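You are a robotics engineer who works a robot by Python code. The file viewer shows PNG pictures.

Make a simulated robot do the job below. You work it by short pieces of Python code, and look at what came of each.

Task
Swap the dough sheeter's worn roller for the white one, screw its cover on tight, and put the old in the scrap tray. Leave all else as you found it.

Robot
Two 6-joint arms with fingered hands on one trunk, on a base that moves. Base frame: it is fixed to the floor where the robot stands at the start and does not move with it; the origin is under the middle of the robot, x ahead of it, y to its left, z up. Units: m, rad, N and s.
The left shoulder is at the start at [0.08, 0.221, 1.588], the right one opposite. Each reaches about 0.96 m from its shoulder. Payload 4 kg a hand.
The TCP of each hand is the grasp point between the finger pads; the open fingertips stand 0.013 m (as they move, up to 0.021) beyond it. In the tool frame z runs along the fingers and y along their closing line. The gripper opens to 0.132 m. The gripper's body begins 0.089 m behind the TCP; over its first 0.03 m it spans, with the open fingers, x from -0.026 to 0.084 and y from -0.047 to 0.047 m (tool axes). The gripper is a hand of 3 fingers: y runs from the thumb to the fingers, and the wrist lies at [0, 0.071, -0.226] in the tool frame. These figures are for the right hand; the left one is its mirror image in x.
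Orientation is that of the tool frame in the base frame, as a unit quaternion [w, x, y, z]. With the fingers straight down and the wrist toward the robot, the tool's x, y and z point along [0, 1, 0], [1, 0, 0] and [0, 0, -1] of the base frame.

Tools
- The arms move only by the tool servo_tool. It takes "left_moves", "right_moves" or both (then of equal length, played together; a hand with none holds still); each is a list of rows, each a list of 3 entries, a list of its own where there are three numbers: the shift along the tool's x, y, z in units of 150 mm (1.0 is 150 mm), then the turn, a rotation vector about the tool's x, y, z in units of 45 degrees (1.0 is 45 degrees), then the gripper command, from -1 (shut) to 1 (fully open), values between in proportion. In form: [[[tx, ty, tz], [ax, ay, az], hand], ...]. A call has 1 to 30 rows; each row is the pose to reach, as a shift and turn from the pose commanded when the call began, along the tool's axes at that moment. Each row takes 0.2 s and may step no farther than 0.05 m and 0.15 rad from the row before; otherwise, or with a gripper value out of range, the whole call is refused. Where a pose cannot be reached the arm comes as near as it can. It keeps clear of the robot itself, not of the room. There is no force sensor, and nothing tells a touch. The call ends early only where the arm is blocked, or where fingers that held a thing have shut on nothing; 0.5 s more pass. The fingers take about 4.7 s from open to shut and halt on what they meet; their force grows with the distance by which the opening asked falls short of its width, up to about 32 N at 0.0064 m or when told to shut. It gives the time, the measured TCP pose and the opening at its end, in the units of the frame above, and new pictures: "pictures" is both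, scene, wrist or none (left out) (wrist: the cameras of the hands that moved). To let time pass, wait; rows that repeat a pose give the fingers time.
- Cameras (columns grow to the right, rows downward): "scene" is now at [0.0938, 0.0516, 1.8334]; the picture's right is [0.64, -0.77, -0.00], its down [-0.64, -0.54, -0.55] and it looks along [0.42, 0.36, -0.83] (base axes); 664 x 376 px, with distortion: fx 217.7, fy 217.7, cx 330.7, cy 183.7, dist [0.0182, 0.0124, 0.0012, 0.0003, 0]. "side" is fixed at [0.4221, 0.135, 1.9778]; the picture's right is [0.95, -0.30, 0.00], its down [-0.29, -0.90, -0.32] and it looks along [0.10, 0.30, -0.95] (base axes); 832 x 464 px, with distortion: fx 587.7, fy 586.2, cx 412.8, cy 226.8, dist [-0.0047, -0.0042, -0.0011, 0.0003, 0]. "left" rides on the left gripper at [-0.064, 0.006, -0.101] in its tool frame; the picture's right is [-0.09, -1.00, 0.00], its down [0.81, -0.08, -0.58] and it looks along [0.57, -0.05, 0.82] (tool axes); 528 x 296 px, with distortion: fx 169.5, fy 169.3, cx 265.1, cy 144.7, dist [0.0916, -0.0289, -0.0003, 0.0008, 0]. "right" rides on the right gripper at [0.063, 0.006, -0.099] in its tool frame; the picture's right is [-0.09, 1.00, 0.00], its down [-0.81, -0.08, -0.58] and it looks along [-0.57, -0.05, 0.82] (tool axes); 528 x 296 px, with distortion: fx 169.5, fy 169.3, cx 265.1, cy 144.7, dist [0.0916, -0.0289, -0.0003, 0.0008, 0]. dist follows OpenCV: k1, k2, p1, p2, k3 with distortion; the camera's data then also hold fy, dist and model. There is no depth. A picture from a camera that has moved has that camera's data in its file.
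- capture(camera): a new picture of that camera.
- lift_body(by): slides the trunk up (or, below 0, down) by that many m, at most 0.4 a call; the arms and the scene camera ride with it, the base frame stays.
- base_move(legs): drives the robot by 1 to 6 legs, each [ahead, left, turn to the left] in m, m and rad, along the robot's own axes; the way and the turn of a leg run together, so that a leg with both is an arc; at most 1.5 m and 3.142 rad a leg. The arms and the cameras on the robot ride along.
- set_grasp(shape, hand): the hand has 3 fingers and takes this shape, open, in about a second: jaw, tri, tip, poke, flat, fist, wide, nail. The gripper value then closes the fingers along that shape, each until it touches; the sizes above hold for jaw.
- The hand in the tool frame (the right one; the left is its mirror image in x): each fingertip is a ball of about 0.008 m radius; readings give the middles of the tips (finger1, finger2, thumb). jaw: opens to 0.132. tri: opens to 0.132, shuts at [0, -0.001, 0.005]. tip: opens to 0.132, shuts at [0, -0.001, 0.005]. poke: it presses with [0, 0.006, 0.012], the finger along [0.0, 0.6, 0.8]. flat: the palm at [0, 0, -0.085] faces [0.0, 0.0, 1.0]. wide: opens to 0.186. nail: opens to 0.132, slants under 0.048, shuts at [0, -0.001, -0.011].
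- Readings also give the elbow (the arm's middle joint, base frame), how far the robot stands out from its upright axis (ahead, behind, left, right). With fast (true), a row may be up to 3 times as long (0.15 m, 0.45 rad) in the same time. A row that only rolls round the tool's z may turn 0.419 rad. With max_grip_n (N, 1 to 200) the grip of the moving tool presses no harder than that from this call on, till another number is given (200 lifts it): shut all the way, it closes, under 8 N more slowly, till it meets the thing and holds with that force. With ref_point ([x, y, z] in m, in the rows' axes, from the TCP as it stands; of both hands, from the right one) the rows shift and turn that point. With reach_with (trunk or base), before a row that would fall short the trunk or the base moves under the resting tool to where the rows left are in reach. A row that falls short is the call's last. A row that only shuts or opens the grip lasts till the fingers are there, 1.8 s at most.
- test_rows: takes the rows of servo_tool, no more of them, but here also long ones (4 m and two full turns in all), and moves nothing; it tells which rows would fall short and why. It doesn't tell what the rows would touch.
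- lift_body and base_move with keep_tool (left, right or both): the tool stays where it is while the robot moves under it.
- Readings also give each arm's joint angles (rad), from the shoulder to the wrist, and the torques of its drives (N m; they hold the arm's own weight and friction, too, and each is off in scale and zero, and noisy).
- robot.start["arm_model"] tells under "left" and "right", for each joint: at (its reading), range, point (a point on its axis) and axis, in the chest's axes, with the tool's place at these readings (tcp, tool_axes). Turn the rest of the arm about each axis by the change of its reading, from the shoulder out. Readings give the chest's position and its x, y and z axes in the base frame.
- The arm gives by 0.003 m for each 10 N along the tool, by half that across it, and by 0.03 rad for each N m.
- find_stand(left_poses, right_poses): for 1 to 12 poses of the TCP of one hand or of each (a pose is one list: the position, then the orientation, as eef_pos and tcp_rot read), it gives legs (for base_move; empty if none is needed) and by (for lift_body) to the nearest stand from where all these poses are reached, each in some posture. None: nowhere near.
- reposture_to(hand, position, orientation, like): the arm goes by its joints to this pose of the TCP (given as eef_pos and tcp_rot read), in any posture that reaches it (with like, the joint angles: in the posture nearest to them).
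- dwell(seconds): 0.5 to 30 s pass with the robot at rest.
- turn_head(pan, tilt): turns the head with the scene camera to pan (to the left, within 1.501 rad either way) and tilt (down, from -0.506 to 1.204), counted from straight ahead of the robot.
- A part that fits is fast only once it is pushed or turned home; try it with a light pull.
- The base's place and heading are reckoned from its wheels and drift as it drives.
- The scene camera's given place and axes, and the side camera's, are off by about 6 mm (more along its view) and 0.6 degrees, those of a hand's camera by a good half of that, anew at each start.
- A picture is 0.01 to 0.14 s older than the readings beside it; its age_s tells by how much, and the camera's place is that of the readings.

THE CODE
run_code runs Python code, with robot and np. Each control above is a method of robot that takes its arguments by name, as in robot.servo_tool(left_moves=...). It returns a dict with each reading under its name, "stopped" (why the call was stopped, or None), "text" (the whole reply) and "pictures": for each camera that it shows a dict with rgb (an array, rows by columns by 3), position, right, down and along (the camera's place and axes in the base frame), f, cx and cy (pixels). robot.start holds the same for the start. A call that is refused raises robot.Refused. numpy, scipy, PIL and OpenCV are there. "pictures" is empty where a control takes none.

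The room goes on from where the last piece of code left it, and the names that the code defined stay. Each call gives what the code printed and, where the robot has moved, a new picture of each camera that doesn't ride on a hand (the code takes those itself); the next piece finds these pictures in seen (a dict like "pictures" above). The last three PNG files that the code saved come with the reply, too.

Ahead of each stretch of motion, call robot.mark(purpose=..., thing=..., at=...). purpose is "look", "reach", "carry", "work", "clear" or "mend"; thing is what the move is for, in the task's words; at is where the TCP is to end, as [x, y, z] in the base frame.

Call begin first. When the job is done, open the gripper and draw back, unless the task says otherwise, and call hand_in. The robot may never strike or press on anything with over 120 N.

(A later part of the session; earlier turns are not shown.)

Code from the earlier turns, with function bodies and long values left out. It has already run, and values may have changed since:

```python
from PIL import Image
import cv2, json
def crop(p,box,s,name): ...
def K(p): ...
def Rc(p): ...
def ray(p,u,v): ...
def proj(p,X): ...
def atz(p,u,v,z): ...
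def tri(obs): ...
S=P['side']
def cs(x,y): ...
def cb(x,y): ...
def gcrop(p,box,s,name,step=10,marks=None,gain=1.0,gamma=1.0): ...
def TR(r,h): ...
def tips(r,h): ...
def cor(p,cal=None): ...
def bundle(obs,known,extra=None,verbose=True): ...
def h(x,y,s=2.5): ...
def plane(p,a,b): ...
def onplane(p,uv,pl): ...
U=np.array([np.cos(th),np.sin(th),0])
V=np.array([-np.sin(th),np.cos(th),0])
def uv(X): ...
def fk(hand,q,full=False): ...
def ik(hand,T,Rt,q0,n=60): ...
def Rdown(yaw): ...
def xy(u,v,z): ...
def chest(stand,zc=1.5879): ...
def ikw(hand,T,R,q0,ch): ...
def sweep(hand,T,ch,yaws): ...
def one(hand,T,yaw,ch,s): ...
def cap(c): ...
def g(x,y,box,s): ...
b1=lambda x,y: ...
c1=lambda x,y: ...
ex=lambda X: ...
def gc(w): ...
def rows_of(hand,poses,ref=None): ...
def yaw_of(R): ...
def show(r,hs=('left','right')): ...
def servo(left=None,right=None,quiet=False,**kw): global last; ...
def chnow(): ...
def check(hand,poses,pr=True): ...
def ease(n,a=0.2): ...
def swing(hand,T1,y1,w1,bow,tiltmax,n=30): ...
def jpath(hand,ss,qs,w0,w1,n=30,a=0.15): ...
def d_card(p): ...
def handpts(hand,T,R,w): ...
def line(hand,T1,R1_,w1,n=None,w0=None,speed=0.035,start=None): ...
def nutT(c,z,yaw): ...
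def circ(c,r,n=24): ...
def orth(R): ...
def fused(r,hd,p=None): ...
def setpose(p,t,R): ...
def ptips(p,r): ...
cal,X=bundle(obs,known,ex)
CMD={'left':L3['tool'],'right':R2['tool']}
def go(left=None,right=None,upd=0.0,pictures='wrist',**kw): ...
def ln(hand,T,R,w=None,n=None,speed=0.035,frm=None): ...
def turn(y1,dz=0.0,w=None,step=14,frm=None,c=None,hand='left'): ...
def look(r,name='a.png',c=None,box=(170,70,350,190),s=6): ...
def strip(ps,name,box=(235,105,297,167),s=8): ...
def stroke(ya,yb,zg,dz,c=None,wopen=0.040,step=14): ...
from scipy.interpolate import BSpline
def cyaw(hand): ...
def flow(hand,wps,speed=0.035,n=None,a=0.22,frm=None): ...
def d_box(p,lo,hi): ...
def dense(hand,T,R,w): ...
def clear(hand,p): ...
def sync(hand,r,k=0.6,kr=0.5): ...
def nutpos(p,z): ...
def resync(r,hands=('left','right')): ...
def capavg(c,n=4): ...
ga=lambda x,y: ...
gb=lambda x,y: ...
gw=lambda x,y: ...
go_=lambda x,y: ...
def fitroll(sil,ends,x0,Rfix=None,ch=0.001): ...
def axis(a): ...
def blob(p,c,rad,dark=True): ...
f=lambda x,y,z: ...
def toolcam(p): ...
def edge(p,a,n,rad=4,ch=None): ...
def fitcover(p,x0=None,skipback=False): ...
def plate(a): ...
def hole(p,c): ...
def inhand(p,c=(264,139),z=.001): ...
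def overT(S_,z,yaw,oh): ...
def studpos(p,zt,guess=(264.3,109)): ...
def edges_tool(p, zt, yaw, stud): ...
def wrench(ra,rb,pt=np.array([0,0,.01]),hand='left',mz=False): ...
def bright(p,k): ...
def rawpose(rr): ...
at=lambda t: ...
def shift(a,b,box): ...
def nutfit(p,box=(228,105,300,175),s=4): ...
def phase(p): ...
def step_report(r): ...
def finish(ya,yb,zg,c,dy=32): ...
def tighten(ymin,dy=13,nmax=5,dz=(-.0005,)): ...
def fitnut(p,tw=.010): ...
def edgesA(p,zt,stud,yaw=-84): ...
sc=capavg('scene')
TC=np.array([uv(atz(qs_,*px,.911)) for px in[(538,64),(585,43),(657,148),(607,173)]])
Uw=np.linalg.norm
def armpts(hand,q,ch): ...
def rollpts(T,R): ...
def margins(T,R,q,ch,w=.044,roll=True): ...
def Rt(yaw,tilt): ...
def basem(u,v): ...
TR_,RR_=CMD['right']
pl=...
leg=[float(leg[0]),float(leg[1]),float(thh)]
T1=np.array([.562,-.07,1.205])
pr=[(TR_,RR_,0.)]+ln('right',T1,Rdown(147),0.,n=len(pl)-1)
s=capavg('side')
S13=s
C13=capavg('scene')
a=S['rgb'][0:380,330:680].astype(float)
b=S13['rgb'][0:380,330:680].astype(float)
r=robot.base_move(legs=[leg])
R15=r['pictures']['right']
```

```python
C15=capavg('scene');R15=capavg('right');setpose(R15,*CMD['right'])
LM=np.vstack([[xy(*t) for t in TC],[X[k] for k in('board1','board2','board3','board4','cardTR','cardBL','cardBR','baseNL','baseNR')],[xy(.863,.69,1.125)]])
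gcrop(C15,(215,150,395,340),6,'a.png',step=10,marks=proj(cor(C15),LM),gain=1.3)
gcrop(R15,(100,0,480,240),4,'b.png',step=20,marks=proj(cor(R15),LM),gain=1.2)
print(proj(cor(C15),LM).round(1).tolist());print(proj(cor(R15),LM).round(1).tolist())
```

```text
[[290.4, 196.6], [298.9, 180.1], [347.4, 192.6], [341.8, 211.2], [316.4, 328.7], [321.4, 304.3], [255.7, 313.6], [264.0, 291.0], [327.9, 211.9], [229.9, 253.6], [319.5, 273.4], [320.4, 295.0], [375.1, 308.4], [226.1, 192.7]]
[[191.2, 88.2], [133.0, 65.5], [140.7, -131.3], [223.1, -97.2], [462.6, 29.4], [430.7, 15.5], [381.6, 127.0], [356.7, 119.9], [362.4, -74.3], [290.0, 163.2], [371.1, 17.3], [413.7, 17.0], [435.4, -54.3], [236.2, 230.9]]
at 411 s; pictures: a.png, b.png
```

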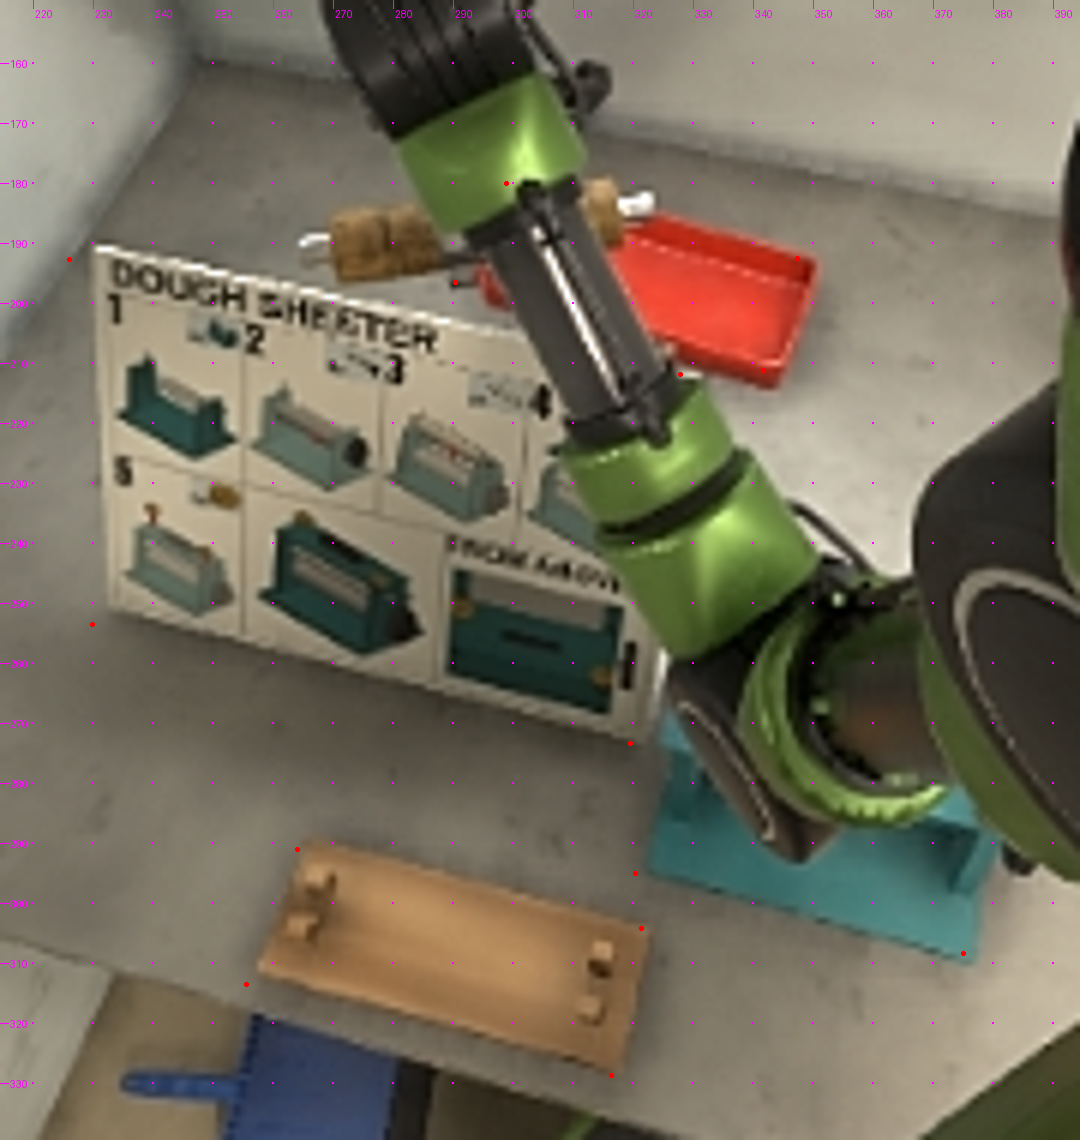

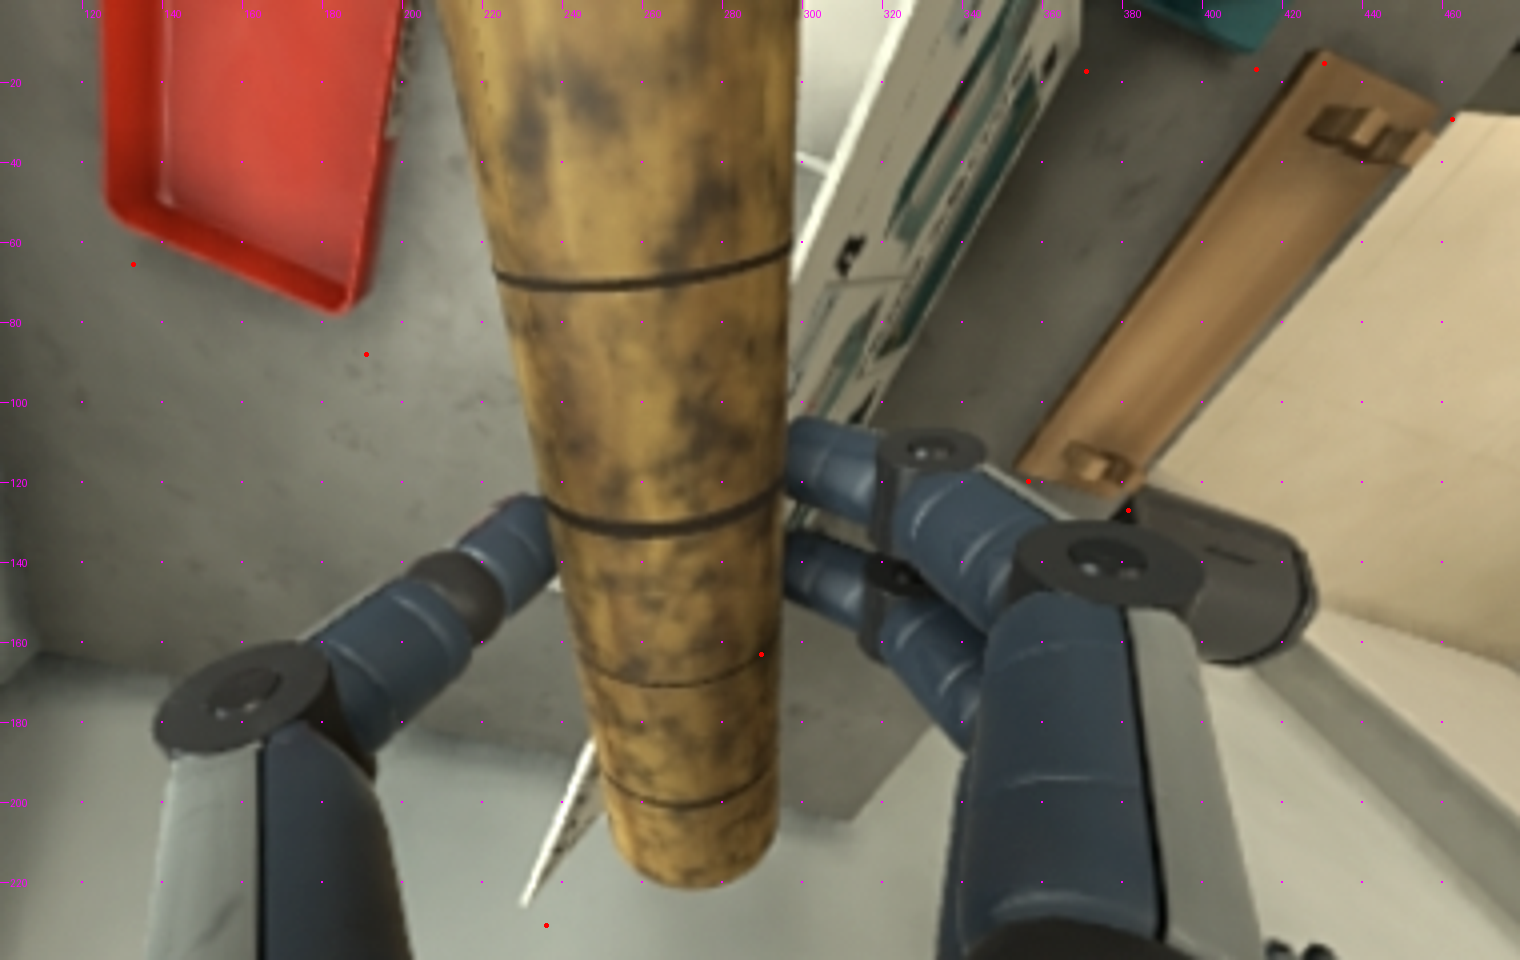

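```python
qc,qr=cor(C15),cor(R15)
obs=[(qc,X['board1'],(318,328)),(qc,X['board2'],(323,304.3)),(qc,X['board3'],(257.3,311.5)),(qc,X['board4'],(265.7,289.3)),(qc,X['baseNL'],(322.2,295)),(qc,X['baseNR'],(376.8,309.5)),
(qr,X['board1'],(459.5,26)),(qr,X['board2'],(429,11.5)),(qr,X['board4'],(354,117)),(qr,X['baseNL'],(412,13))]
for q_,P0,px in obs: print(uv(P0).round(3),((uv(atz(q_,*px,P0[2]))-uv(P0))*1e3).round(1))
print('tray');
for q_,i,px in[(qr,0,(186.5,80)),(qr,1,(126,54.5)),(qc,2,(351.3,192.8)),(qc,3,(345.3,212))]: print(TC[i].round(3),uv(atz(q_,*px,.911)).round(4),((uv(atz(q_,*px,.911))-TC[i])*1e3).round(1))
print('tray edges',[uv(atz(qr,*px,.911)).round(4) for px in[(124.6,2),(125.6,45),(196,2),(187.5,70)]])
x,e=tri([(qc,230,190),(qr,230.5,226)]);print('card TL',uv(x),e)
print('card top',[uv(atz(qc,*px,1.125)).round(3) for px in[(230,190),(300,205.2),(331.5,212)]],[uv(atz(qr,*px,1.125)).round(3) for px in[(230.5,226),(247,186),(299,65),(326,0)]])
print('shelf front right',uv(tri([(cor(sc),281,46),(qc,186,111)])[0]))
gcrop(C15,(170,80,470,200),4,'a.png',step=20,gain=1.3,marks=proj(qc,np.array([xy(1.06,v_,1.352) for v_ in np.arange(-.1,.9,.1)])))
```

```text
[0.52  0.239 0.871] [ 3.4 -5.2  0. ]
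[0.6   0.239 0.87 ] [ 1.3 -6.1  0. ]
[0.518 0.477 0.871] [ 7.5 -3.2  0. ]
[0.597 0.477 0.871] [ 7.3 -4.   0. ]
[0.631 0.251 0.871] [ 1.5 -7.   0. ]
[0.631 0.033 0.871] [-2.1 -6.8  0. ]
[0.52  0.239 0.871] [11.3 -2.5  0. ]
[0.6   0.239 0.87 ] [ 8.4 -4.   0. ]
[0.597 0.477 0.871] [12.4 -5.6  0. ]
[0.631 0.251 0.871] [ 8.1 -4.1  0. ]
tray
[1.037 0.51  0.911] [1.0477 0.495  0.911 ] [ 10.6 -15.4   0. ]
[1.153 0.501 0.911] [1.1629 0.4829 0.911 ] [ 10.2 -17.8   0. ]
[1.126 0.226 0.911] [1.1294 0.2056 0.911 ] [  3.1 -20.2   0. ]
[1.008 0.234 0.911] [1.0072 0.2166 0.911 ] [ -0.7 -17.9   0. ]
tray edges [array([1.1527, 0.3945, 0.911 ]), array([1.1611, 0.465 , 0.911 ]), array([1.0357, 0.3544, 0.911 ]), array([1.0463, 0.4729, 0.911 ])]
card TL [0.8781 0.6811 1.1236] [0.0017, 0.0017]
card top [array([0.879, 0.682, 1.125]), array([0.869, 0.384, 1.125]), array([0.866, 0.258, 1.125])] [array([0.878, 0.676, 1.125]), array([0.875, 0.554, 1.125]), array([0.869, 0.363, 1.125]), array([0.869, 0.313, 1.125])]
shelf front right [1.0695 0.8925 1.3427]
at 411 s; pictures: a.png
```

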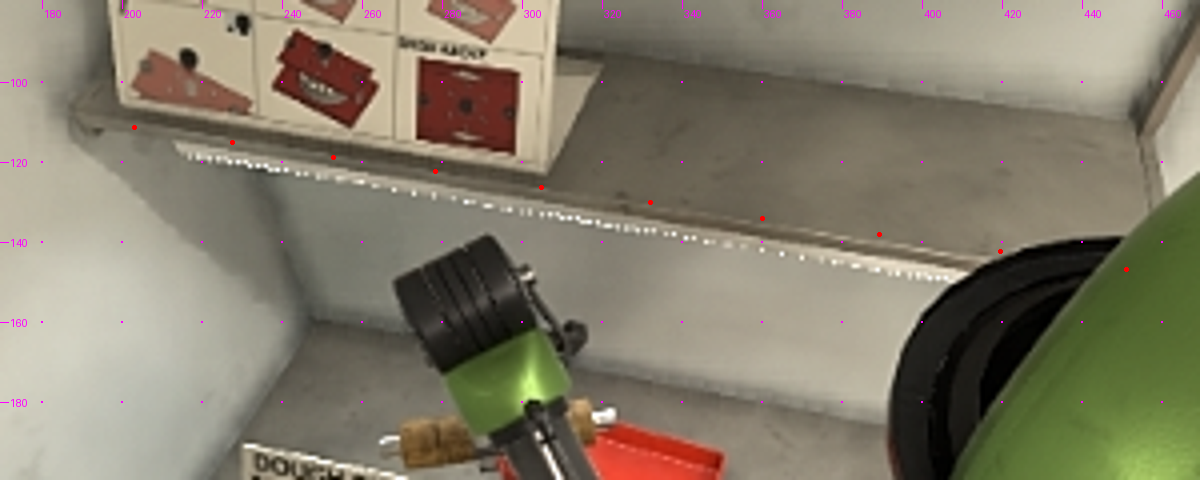

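```python
T0,R0r=CMD['right']
for px in[(264.3,190.3),(323.6,183)]:
    print('roller end (tool)',(R0r.T@(atz(qc,*px,T0[2]-.003)-T0)).round(4))
def d_card(p):
    p=np.atleast_2d(p);q=np.stack([p@U,p@V,p[:,2]],1);q[:,0]-=.004+.028*(q[:,1]-.258);a=np.array([0.705,0.256,0.865]);e=np.array([0.863-.705,0,1.125-.865]);L=np.linalg.norm(e);e/=L
    s=np.clip((q-a)@e,0,L);t=np.clip(q[:,1]-a[1],0,0.425);return np.linalg.norm(q-(a+s[:,None]*e+t[:,None]*[0,1,0]),axis=1)
def margins(T,R,q,ch,w=.044,roll=True):
    P,Rr=armpts('right',q,ch);H=dense('right',T,R,w);P=np.vstack([P,H]);Rr=np.r_[Rr,np.zeros(len(H))]
    if roll:P=np.vstack([P,rollpts(T,R)]);Rr=np.r_[Rr,[.022]*11]
    return np.array([(d_card(P)-Rr).min(),(d_box(P,(1.04,-.2,1.28),(1.3,.9,1.8))-Rr).min(),(d_box(P,(.63,0,.86),(.8,.25,1.025))-Rr).min()])
def spl(c,n,a=.22):
    c=np.array(c,float);k=min(2,len(c)-1);kn=np.r_[[0]*k,np.linspace(0,1,len(c)-k+1),[1]*k];tt=np.linspace(0,1,600);B=BSpline(kn,c,k);D=np.diff(B(tt),axis=0)
    cost=np.r_[0,np.cumsum(np.maximum(Uw(D[:,:3],axis=1)/.03,Uw(D[:,3:5],axis=1)/7)+1e-9)]
    return [(xy(*z[:3]),Rt(z[3],z[4]),z[5]) for z in B(np.interp(ease(n,a)*cost[-1],cost,tt))]
ch=chnow()
for tl in(0,-5,-8,-10,-12,-15):
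    P=[(xy(1.085,.342,.887),Rt(187.3,tl),0)];qq=check('right',P,False)[-1];print(tl,qq.round(2),margins(*P[0][:2],qq,ch).round(3))
TL_=-10
p1=spl([[*uv(T0),cyaw('right'),0,0],[1.01,.37,1.20,203,0,0],[1.03,.35,1.07,192,-4,0],[1.085,.342,.99,187.3,TL_,0],[1.085,.342,.96,187.3,TL_,0]],16)
for a,qq in zip(p1,check('right',p1,False)):print(uv(a[0]).round(3),qq.round(2),margins(a[0],a[1],qq,ch).round(3))
print(robot.test_rows(right_moves=rows_of('right',p1+[(xy(1.085,.342,.885),Rt(187.3,TL_),0)],CMD['right']))['text'])
```

```text
roller end (tool) [-0.1072 -0.0062  0.003 ]
roller end (tool) [ 0.1094 -0.001   0.003 ]
0 [ 0.42  0.5   0.    0.69 -0.66 -0.72 -2.07] [0.019 0.114 0.127]
-5 [ 0.44  0.57  0.    0.58 -0.56 -0.72 -2.15] [0.031 0.105 0.146]
-8 [ 0.45  0.63  0.    0.48 -0.51 -0.71 -2.19] [0.043 0.096 0.16 ]
-10 [ 0.46  0.69  0.    0.37 -0.49 -0.69 -2.19] [0.056 0.088 0.174]
0 False [1.085 0.342 0.887] 0.377 0.561 [ 0.47  0.77  0.    0.21 -0.49 -0.63 -2.18]
-12 [ 0.47  0.77  0.    0.21 -0.49 -0.63 -2.18] [0.075 0.078 0.194]
0 False [1.085 0.342 0.887] 0.377 0.582 [ 0.48  0.66  0.    0.47 -0.33 -0.78 -2.34]
-15 [ 0.48  0.66  0.    0.47 -0.33 -0.78 -2.34] [0.056 0.08  0.174]
[0.896 0.403 1.206] [ 0.11  0.21  0.    2.11 -0.3  -1.67 -2.8 ] [0.056 0.089 0.133]
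[0.908 0.4   1.205] [ 0.13  0.22  0.    2.09 -0.3  -1.66 -2.8 ] [0.055 0.078 0.134]
[0.927 0.394 1.203] [ 0.17  0.24  0.    2.05 -0.3  -1.65 -2.79] [0.056 0.06  0.137]
[0.953 0.386 1.197] [ 0.22  0.27  0.    1.99 -0.31 -1.62 -2.78] [0.065 0.035 0.14 ]
[0.978 0.378 1.188] [ 0.26  0.29  0.    1.93 -0.31 -1.59 -2.75] [0.081 0.01  0.144]
[1.    0.37  1.173] [ 0.3   0.31  0.    1.85 -0.32 -1.55 -2.71] [ 0.094 -0.007  0.146]
[1.016 0.363 1.15 ] [ 0.33  0.31  0.    1.77 -0.34 -1.5  -2.67] [ 0.104 -0.022  0.147]
[1.022 0.358 1.123] [ 0.35  0.3   0.    1.71 -0.35 -1.45 -2.62] [ 0.106 -0.015  0.146]
[1.028 0.354 1.095] [ 0.36  0.3   0.    1.63 -0.36 -1.4  -2.57] [ 0.095 -0.008  0.143]
[1.037 0.351 1.069] [ 0.38  0.32  0.    1.53 -0.36 -1.34 -2.53] [ 0.083 -0.006  0.142]
[1.049 0.347 1.043] [ 0.4   0.35  0.    1.42 -0.35 -1.28 -2.49] [ 0.072 -0.012  0.144]
[1.064 0.345 1.019] [ 0.43  0.4   0.    1.28 -0.34 -1.22 -2.47] [ 0.065 -0.019  0.15 ]
[1.077 0.343 0.995] [ 0.45  0.45  0.    1.13 -0.34 -1.15 -2.44] [ 0.06  -0.     0.157]
[1.083 0.342 0.976] [ 0.46  0.48  0.    1.02 -0.34 -1.09 -2.42] [0.056 0.018 0.16 ]
[1.085 0.342 0.964] [ 0.46  0.5   0.    0.96 -0.35 -1.05 -2.4 ] [0.054 0.028 0.161]
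[1.085 0.342 0.96 ] [ 0.46  0.5   0.    0.94 -0.35 -1.03 -2.4 ] [0.053 0.032 0.16 ]
every row is in reach
right fingertips at the last pose, as now bent (base frame): [[0.942, 0.582, 0.884], [0.939, 0.606, 0.884], [0.993, 0.601, 0.875]]
at 411 s; pictures: scene, side
```

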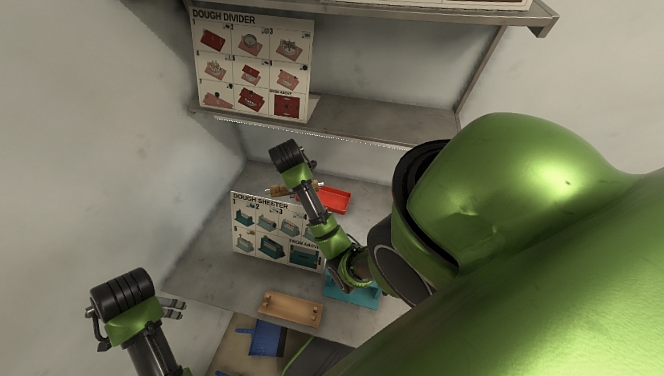

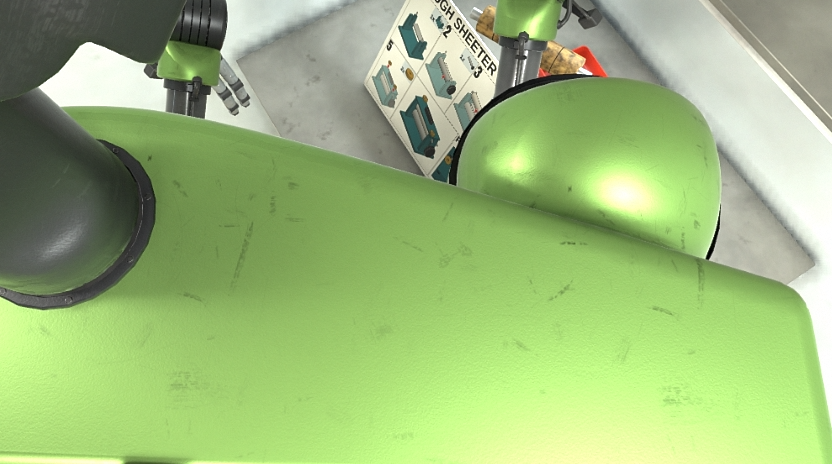

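```python
TL_=-7
p1=spl([[*uv(T0),cyaw('right'),0,0],[.975,.375,1.185,203,0,0],[.99,.355,1.05,192,0,0],[1.06,.345,.975,187.3,-3,0],[1.083,.342,.955,187.3,-5,0]],17)
for a,qq in zip(p1,check('right',p1,False)):print(uv(a[0]).round(3),qq.round(2),margins(a[0],a[1],qq,ch).round(3))
print(robot.test_rows(right_moves=rows_of('right',p1+[(xy(1.085,.342,.885),Rt(187.3,TL_),0)],CMD['right']))['text'])
```

```text
[0.895 0.403 1.205] [ 0.11  0.21  0.    2.11 -0.3  -1.67 -2.8 ] [0.055 0.09  0.133]
[0.905 0.4   1.203] [ 0.12  0.21  0.    2.09 -0.31 -1.66 -2.79] [0.053 0.082 0.133]
[0.92  0.394 1.197] [ 0.15  0.22  0.    2.06 -0.32 -1.64 -2.77] [0.049 0.067 0.134]
[0.94  0.387 1.186] [ 0.19  0.23  0.    2.01 -0.33 -1.61 -2.74] [0.05  0.049 0.135]
[0.959 0.379 1.171] [ 0.23  0.23  0.    1.95 -0.35 -1.57 -2.69] [0.055 0.031 0.136]
[0.973 0.372 1.151] [ 0.25  0.23  0.    1.89 -0.37 -1.52 -2.64] [0.061 0.02  0.135]
[0.981 0.367 1.127] [ 0.27  0.22  0.    1.84 -0.39 -1.46 -2.59] [0.065 0.023 0.134]
[0.985 0.363 1.102] [ 0.28  0.2   0.    1.78 -0.41 -1.41 -2.54] [0.065 0.03  0.131]
[0.99  0.359 1.077] [ 0.29  0.19  0.    1.72 -0.43 -1.36 -2.49] [0.068 0.043 0.127]
[0.999 0.356 1.054] [ 0.3   0.2   0.    1.64 -0.44 -1.3  -2.44] [0.08  0.048 0.126]
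[1.011 0.353 1.031] [ 0.32  0.22  0.    1.55 -0.45 -1.25 -2.41] [0.079 0.049 0.126]
[1.026 0.35  1.011] [ 0.35  0.25  0.    1.44 -0.45 -1.19 -2.38] [0.065 0.038 0.128]
[1.044 0.347 0.993] [ 0.38  0.3   0.    1.33 -0.45 -1.13 -2.36] [0.056 0.032 0.133]
[1.061 0.345 0.976] [ 0.4   0.35  0.    1.2  -0.44 -1.08 -2.35] [0.046 0.033 0.139]
[1.073 0.343 0.964] [ 0.42  0.4   0.    1.1  -0.44 -1.03 -2.34] [0.042 0.037 0.142]
[1.08  0.342 0.957] [ 0.43  0.43  0.    1.03 -0.43 -1.   -2.34] [0.042 0.042 0.145]
[1.083 0.342 0.955] [ 0.44  0.44  0.    1.01 -0.43 -0.99 -2.34] [0.042 0.043 0.147]
every row is in reach
right fingertips at the last pose, as now bent (base frame): [[0.942, 0.582, 0.882], [0.939, 0.606, 0.882], [0.994, 0.601, 0.877]]
at 411 s; pictures: scene, side
```

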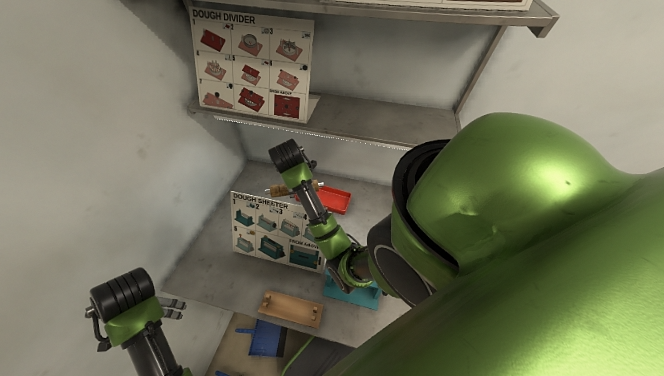

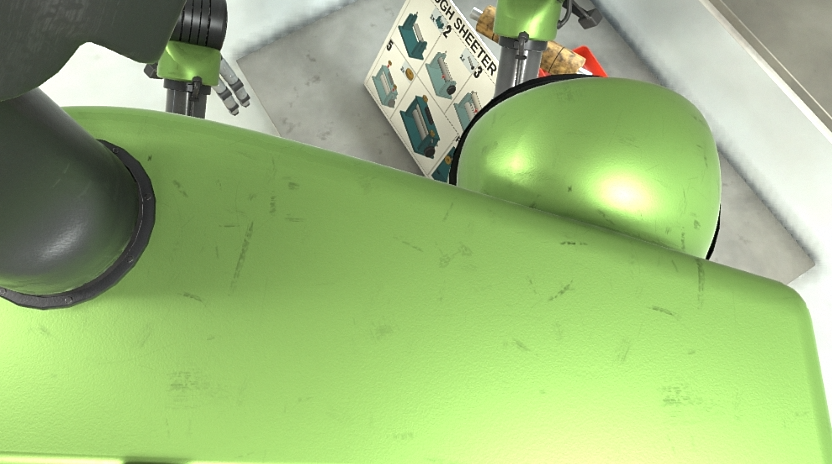

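```python
robot.mark(purpose="carry",thing="worn roller into the scrap tray",at=list(xy(1.085,.342,.89)))
r=go(right=p1);last=r
print(margins(*CMD['right'],np.array(r['right_joint angles']),chnow()))
R16=capavg('right');setpose(R16,*fused(r,'right'));C16=capavg('scene')
TC2=np.array([[1.046,.494,.911],[1.161,.482,.911],[1.130,.207,.911],[1.012,.218,.911]]);RIM=np.vstack([[xy(*(TC2[i]+(TC2[(i+1)%4]-TC2[i])*t)) for t in np.linspace(0,1,8)] for i in range(4)])
gcrop(R16,(0,0,528,296),2.8,'a.png',step=20,marks=proj(cor(R16),RIM),gain=1.2)
gcrop(C16,(270,150,380,240),9,'b.png',step=10,marks=proj(cor(C16),RIM),gain=1.3)
```

```text
t 415.6 stopped None chest z 1.5857  
  right cmd [0.966  0.5972 0.955 ] yaw -172.7 err mm [ 1.4  1.2 -0.6] mrad [-3.  1. -2.] w 0.039 
    q [0.435, 0.449, 0.0, 1.002, -0.435, -0.988, -2.33] tq [1.25, 16.28, 0.38, 5.68, -0.26, 0.4, 0.18] 
    tips [[0.0119, 0.028, 0.0048], [-0.0116, 0.0277, 0.0047], [0.0002, -0.0252, 0.0039]]
[0.0403 0.0449 0.1463]
at 416 s; pictures: scene, side, a.png, b.png
```

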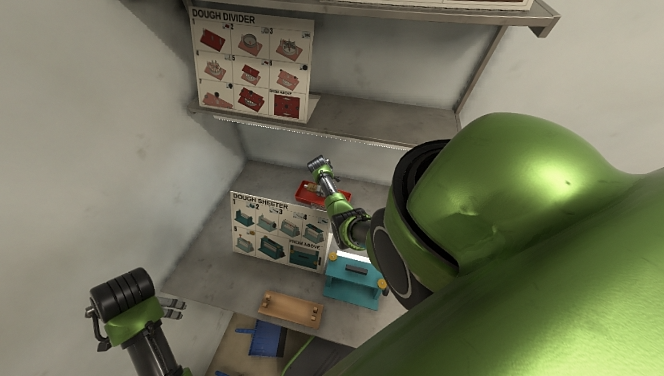

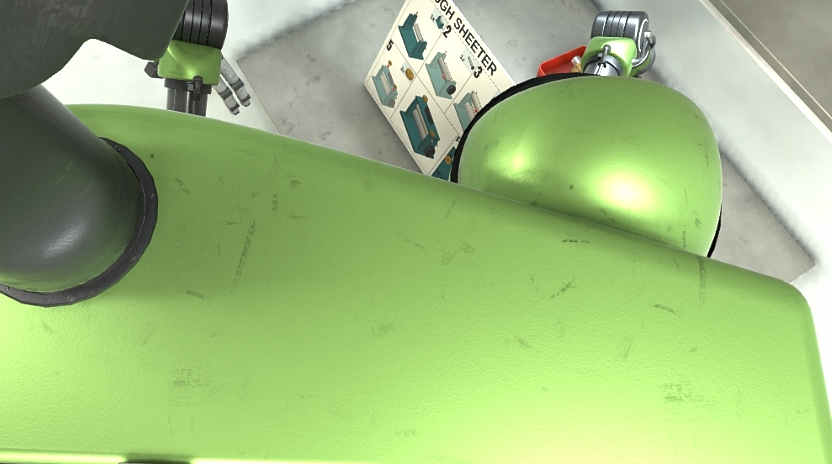

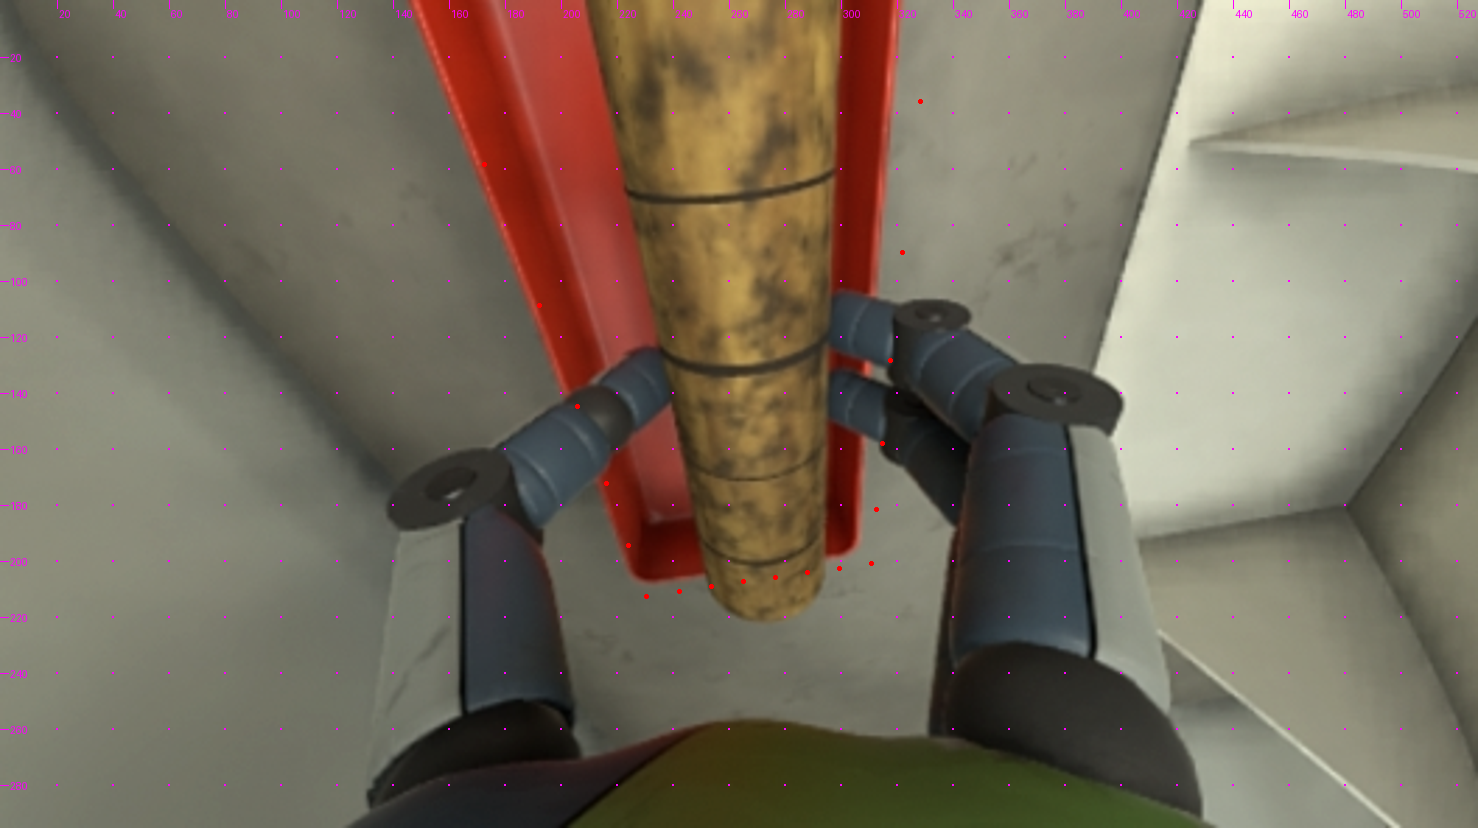

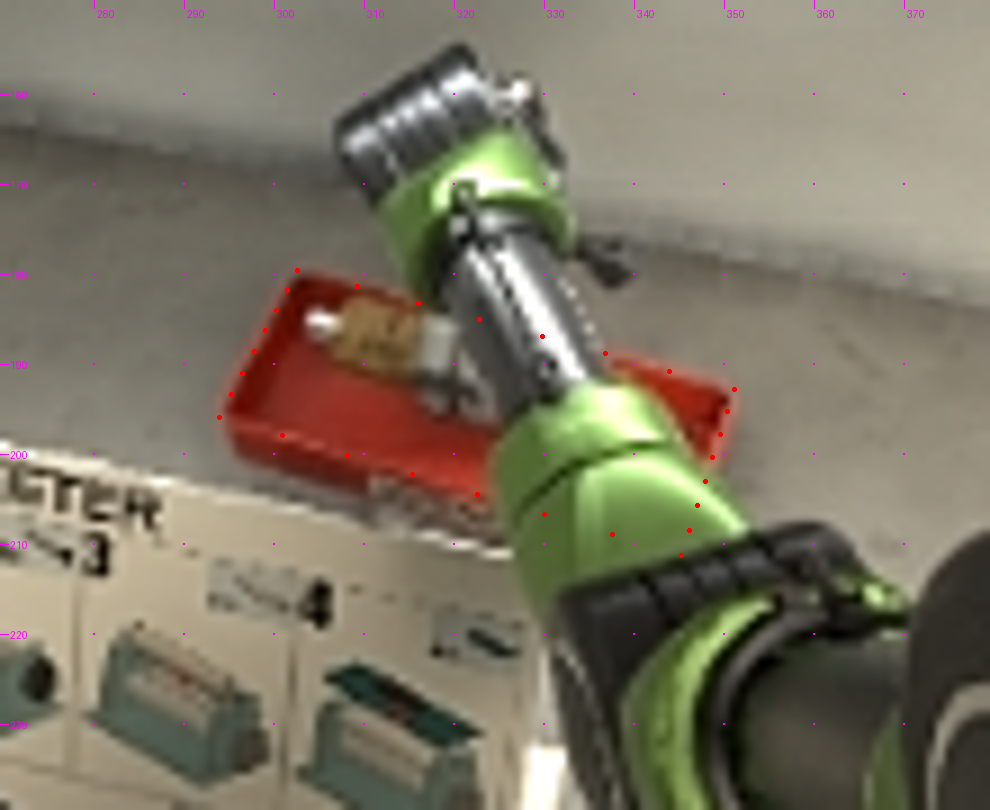

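```python
q6=cor(R16);Tn=fused(r,'right')[0];Rh=Rdown(187.3)
for a,b in[((186.5,80),(305.6,196.6)),((126,54.5),(227,208))]: x,e=tri([(qr,*a),(q6,*b)]);print(uv(x).round(4),e)
x,e=tri([(qr,141.5,49.5),(q6,234,184.5)]);print('floor corner',uv(x).round(4),e)
for z in(.906,.911):
    print(z,[((Rh.T@(atz(q6,*px,z)-Tn))[:2]*1e3).round(0).tolist() for px in[(320.5,0),(306,190),(147,0),(224,200),(235,207),(300,197.5)]])
qc=cor(C16);print([((Rh.T@(atz(qc,*px,.909)-Tn))[:2]*1e3).round(0).tolist() for px in[(351.3,193),(302.5,179.5),(294,195.5)]],(Rh.T@(atz(qc,303.6,185,.952)-Tn)*1e3).round(0))
```

```text
[1.051  0.4991 0.8992] [0.0007, 0.0007]
[1.1697 0.4871 0.8986] [0.0008, 0.0008]
floor corner [1.1581 0.4773 0.8643] [0.0006, 0.0006]
0.906 [[74.0, 50.0], [-127.0, 50.0], [83.0, -65.0], [-125.0, -64.0], [-143.0, -52.0], [-142.0, 42.0]]
0.911 [[74.0, 49.0], [-121.0, 49.0], [83.0, -63.0], [-119.0, -62.0], [-136.0, -51.0], [-135.0, 41.0]]
[[131.0, -61.0], [-149.0, -61.0], [-147.0, 53.0]] [-110.    2.    2.]
at 416 s; pictures: none, as the robot has not moved
```

```python
Tn,Rn=fused(r,'right')
for px,x0 in[((346,112),.021),((333,112),.021),((400,143),.022),((375,140),.022),((200,150),0.0),((138,180),.011)]:
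    print(px,(Rn.T@(onplane(q6,px,(Tn+Rn[:,0]*x0,Rn[:,0]))-Tn)).round(3))
Tc=CMD['right'][0]+Rh@np.array([-.004,-.005,0]);Tc[2]=.889
p2=[(CMD['right'][0]+(Tc-CMD['right'][0])*[min(1,1.8*s_),min(1,1.8*s_),s_],Rt(187.3,-5),0.) for s_ in(.1,.33,.58,.78,.91,.97,1)]
for a,qq in zip(p2,check('right',p2,False)):print(uv(a[0]).round(3),qq.round(2),margins(a[0],a[1],qq,chnow()).round(3))
tx=robot.test_rows(right_moves=rows_of('right',p2,CMD['right']))['text'];print(tx)
if tx.startswith('every row'):
    rfr=r;r=go(right=p2);last=r;print(wrench(rfr,r,hand='right'),margins(*CMD['right'],np.array(r['right_joint angles']),chnow()))
    R17=capavg('right');setpose(R17,*fused(r,'right'));C17=capavg('scene')
    gcrop(R17,(0,0,528,296),2.8,'a.png',step=20,gain=1.2);gcrop(C17,(270,150,380,240),9,'b.png',step=10,gain=1.3)
```

```text
(346, 112) [ 0.021  0.049 -0.015]
(333, 112) [ 0.021  0.042 -0.014]
(400, 143) [ 0.022  0.056 -0.049]
(375, 140) [ 0.022  0.049 -0.046]
(200, 150) [ 0.    -0.045 -0.012]
(138, 180) [ 0.011 -0.059 -0.048]
[1.084 0.343 0.948] [ 0.43  0.45  0.    0.98 -0.44 -0.98 -2.32] [0.039 0.049 0.146]
[1.086 0.344 0.933] [ 0.43  0.48  0.    0.89 -0.46 -0.92 -2.29] [0.036 0.062 0.146]
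[1.088 0.345 0.917] [ 0.43  0.52  0.    0.78 -0.49 -0.85 -2.24] [0.034 0.077 0.147]
[1.088 0.345 0.904] [ 0.43  0.55  0.    0.69 -0.52 -0.8  -2.2 ] [0.033 0.089 0.148]
[1.088 0.345 0.895] [ 0.43  0.57  0.    0.62 -0.54 -0.76 -2.17] [0.033 0.096 0.149]
[1.088 0.345 0.891] [ 0.43  0.58  0.    0.58 -0.55 -0.74 -2.15] [0.034 0.1   0.15 ]
[1.088 0.345 0.889] [ 0.43  0.59  0.    0.56 -0.56 -0.73 -2.14] [0.034 0.101 0.151]
every row is in reach
right fingertips at the last pose, as now bent (base frame): [[0.945, 0.586, 0.885], [0.942, 0.61, 0.885], [0.997, 0.605, 0.882]]
t 417.5 stopped None chest z 1.5881  
  right cmd [0.9705 0.6018 0.889 ] yaw -172.7 err mm [2.  1.5 1. ] mrad [-3.  0. -2.] w 0.039 
    q [0.435, 0.607, 0.0, 0.522, -0.572, -0.707, -2.124] tq [1.06, 15.6, 0.42, 3.14, 0.0, -0.14, 0.28] 
    tips [[0.0119, 0.028, 0.0048], [-0.0116, 0.0277, 0.0047], [0.0001, -0.0274, 0.0042]]
(array([-0.38, -2.21, -2.49]), array([0.27, 0.64, 1.21]), array([-0.8, -2.7, -0. ,  2.2,  0.8,  1.3, -2.7])) [0.0382 0.0997 0.155 ]
at 417 s; pictures: scene, side, a.png, b.png
```

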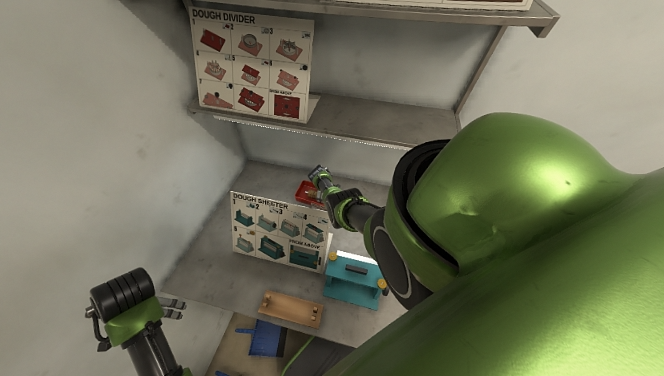

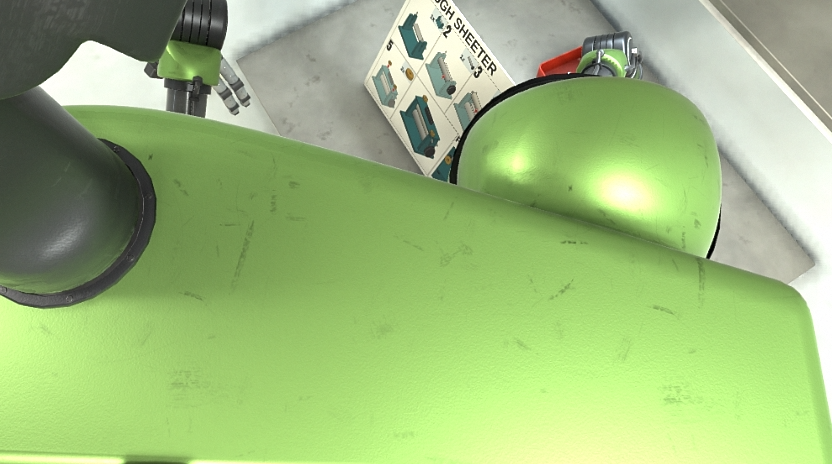

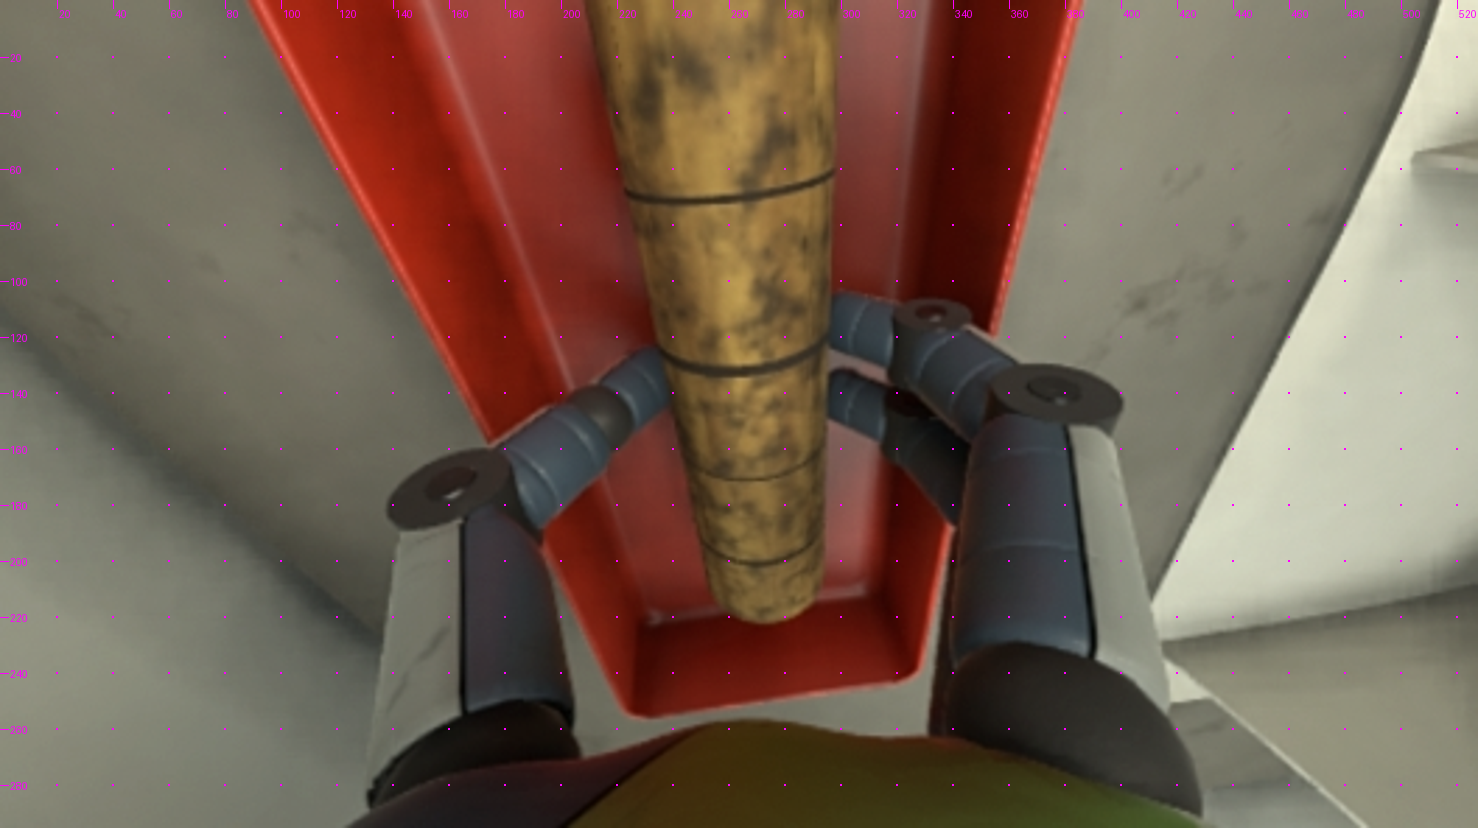

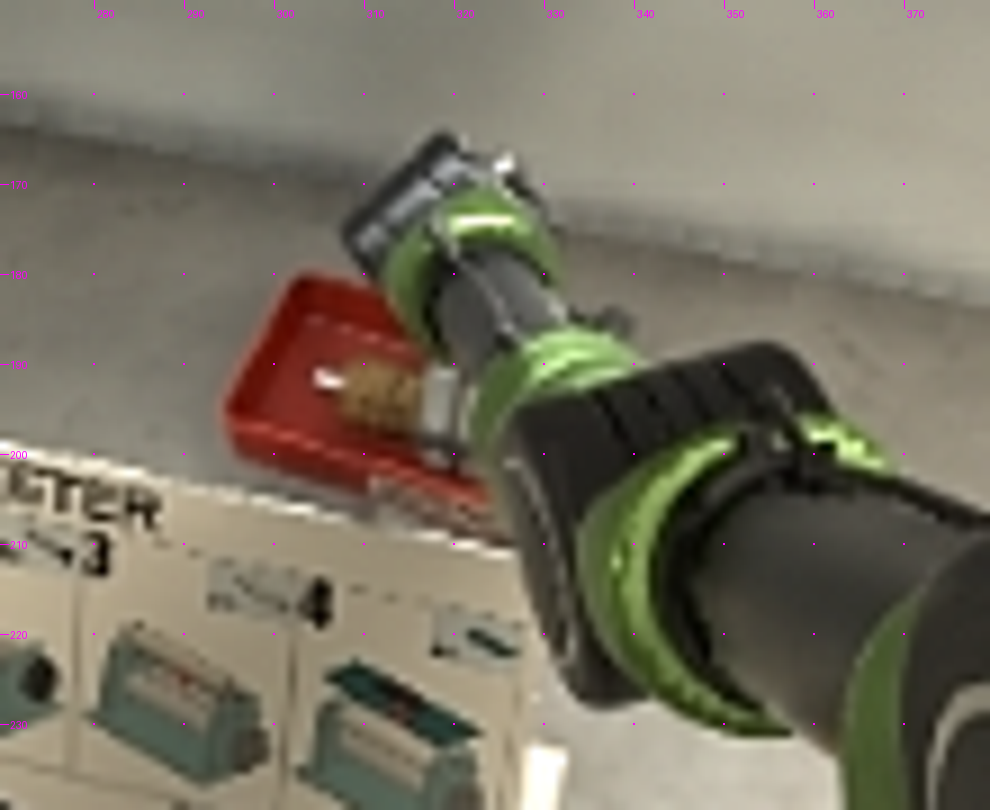

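```python
q7=cor(R17)
for a,b in[((234,184.5),(233.5,221)),((305.6,196.6),(327,242.5)),((227,208),(225,256.5))]: x,e=tri([(q6,*a),(q7,*b)]);print(uv(x).round(4),e)
for box in[(225,10,290,55),(240,90,290,150),(252,175,290,215)]:
    f=lambda p:p['rgb'][box[1]:box[3],box[0]:box[2],0].astype(np.float32)
    w_=np.eye(2,3,dtype=np.float32);print(box,cv2.findTransformECC(f(R16),f(R17),w_,cv2.MOTION_TRANSLATION)[1][:,2])
Tn,Rn=fused(r,'right');print(Tn,[((Rh.T@(atz(q7,*px,.904)-Tn))[:2]*1e3).round(0).tolist() for px in[(380,0),(354,115),(93,0),(175,155)]])
```

```text
[1.1555 0.4704 0.8705] [0.0005, 0.0005]
[1.0522 0.4902 0.9053] [0.0007, 0.0007]
[1.1662 0.48   0.9036] [0.0001, 0.0001]
(225, 10, 290, 55) [-0.2788  0.3691]
(240, 90, 290, 150) [-0.0588  0.2269]
(252, 175, 290, 215) [-0.5039  0.0716]
[0.9725 0.6033 0.89  ] [[68.0, 55.0], [15.0, 56.0], [78.0, -59.0], [2.0, -59.0]]
at 417 s; pictures: none, as the robot has not moved
```

```python
T2,R2_=CMD['right'];u2=uv(T2)
p3=[(T2,R2_,.051)]+spl([[*u2,187.3,-5,.051],[u2[0],u2[1],.92,187.3,-5,.051],[1.08,.34,.97,187.3,-4,.06],[1.02,.27,1.03,184,0,.095],[.985,.15,1.07,177,0,.125]],14)
ms=[]
for a,qq in zip(p3,check('right',p3,False)):ms.append(margins(a[0],a[1],qq,chnow(),a[2],False));print(uv(a[0]).round(3),round(a[2],3),qq.round(2),ms[-1].round(3))
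tx=robot.test_rows(right_moves=rows_of('right',p3,CMD['right']))['text'];print(tx)
if tx.startswith('every row') and np.min(ms)>.025:
    robot.mark(purpose="clear",thing="worn roller in the scrap tray",at=list(p3[-1][0]))
    r=go(right=p3);last=r
    R18=capavg('right');setpose(R18,*fused(r,'right'));C18=capavg('scene')
    gcrop(R18,(0,0,528,296),2.8,'a.png',step=40,gain=1.2);gcrop(C18,(215,150,395,376),5,'b.png',step=20,gain=1.3)
```

```text
[1.088 0.345 0.889] 0.051 [ 0.43  0.59  0.    0.54 -0.57 -0.72 -2.13] [0.036 0.102 0.152]
[1.088 0.345 0.894] 0.051 [ 0.43  0.58  0.    0.59 -0.55 -0.74 -2.15] [0.034 0.098 0.15 ]
[1.088 0.345 0.908] 0.051 [ 0.43  0.53  0.    0.72 -0.51 -0.81 -2.21] [0.033 0.086 0.147]
[1.086 0.344 0.931] 0.053 [ 0.43  0.48  0.    0.88 -0.47 -0.9  -2.27] [0.036 0.065 0.146]
[1.08  0.339 0.959] 0.059 [ 0.43  0.41  0.    1.06 -0.44 -1.   -2.33] [0.041 0.042 0.143]
[1.067 0.325 0.98 ] 0.067 [ 0.44  0.34  0.    1.24 -0.44 -1.09 -2.37] [0.049 0.026 0.139]
[1.052 0.307 0.998] 0.076 [ 0.44  0.26  0.    1.4  -0.44 -1.15 -2.39] [0.058 0.023 0.129]
[1.038 0.287 1.013] 0.085 [ 0.46  0.19  0.    1.53 -0.44 -1.2  -2.42] [0.066 0.029 0.123]
[1.026 0.264 1.025] 0.093 [ 0.49  0.13  0.    1.64 -0.43 -1.23 -2.44] [0.075 0.037 0.118]
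[1.015 0.24  1.037] 0.101 [ 0.52  0.08  0.    1.73 -0.42 -1.26 -2.47] [0.086 0.044 0.116]
[1.006 0.214 1.047] 0.108 [ 0.57  0.04  0.    1.82 -0.41 -1.29 -2.5 ] [0.076 0.046 0.114]
[0.997 0.188 1.057] 0.115 [ 0.62 -0.    0.    1.89 -0.4  -1.31 -2.54] [0.068 0.049 0.113]
[0.99  0.167 1.064] 0.121 [ 0.66 -0.03  0.    1.94 -0.38 -1.32 -2.57] [0.069 0.049 0.111]
[0.986 0.154 1.069] 0.124 [ 0.69 -0.05  0.    1.97 -0.37 -1.33 -2.59] [0.073 0.05  0.107]
[0.985 0.15  1.07 ] 0.125 [ 0.7  -0.05  0.    1.98 -0.37 -1.33 -2.6 ] [0.074 0.051 0.106]
every row is in reach
right fingertips at the last pose, as now bent (base frame): [[0.89, 0.377, 1.064], [0.892, 0.401, 1.064], [0.946, 0.386, 1.065]]
at 417 s; pictures: scene, side
```

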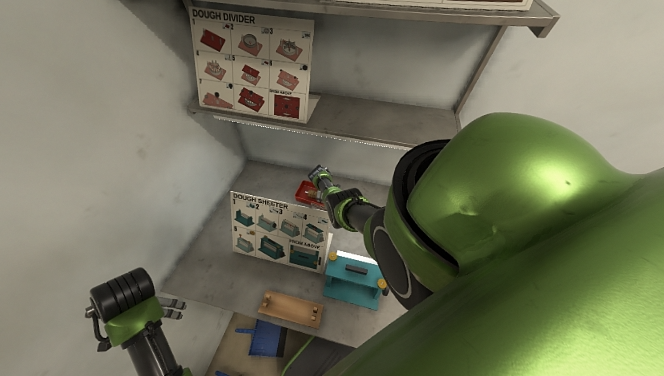

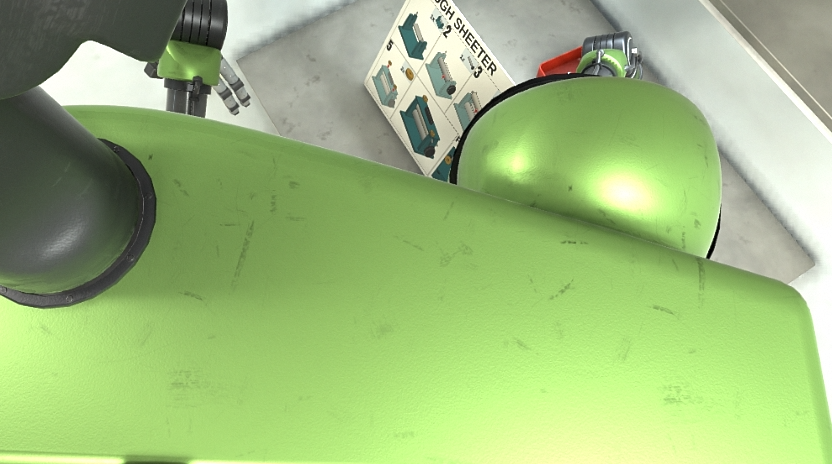

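```python
p3=[(T2,R2_,.051)]+spl([[*u2,187.3,-5,.051],[u2[0],u2[1],.92,187.3,-5,.051],[1.08,.34,.957,187.3,-3,.058],[1.015,.27,1.005,184,0,.095],[.98,.15,1.06,177,0,.125]],14)
ms=[margins(a[0],a[1],qq,chnow(),a[2],False) for a,qq in zip(p3,check('right',p3,False))];print(np.min(ms,0))
if np.min(ms)>.025:
    robot.mark(purpose="clear",thing="worn roller in the scrap tray",at=list(p3[-1][0]))
    r=go(right=p3);last=r
    R18=capavg('right');setpose(R18,*fused(r,'right'));C18=capavg('scene')
    gcrop(R18,(0,0,528,296),2.8,'a.png',step=40,gain=1.2);gcrop(C18,(215,150,395,376),5,'b.png',step=20,gain=1.3)
```

```text
[0.0332 0.041  0.0985]
t 422.2 stopped None chest z 1.5861  
  right cmd [0.9133 0.3858 1.06  ] yaw 177.0 err mm [0.4 1.  1.5] mrad [2. 2. 3.] w 0.1247 
    q [0.703, -0.061, 0.0, 1.965, -0.36, -1.304, -2.59] tq [1.16, 6.54, 0.5, 4.55, 0.07, 0.32, 0.27] 
    tips [[0.0125, 0.0699, 0.0057], [-0.0118, 0.0698, 0.0052], [-0.0003, -0.0712, 0.0047]]
at 422 s; pictures: scene, side, a.png, b.png
```

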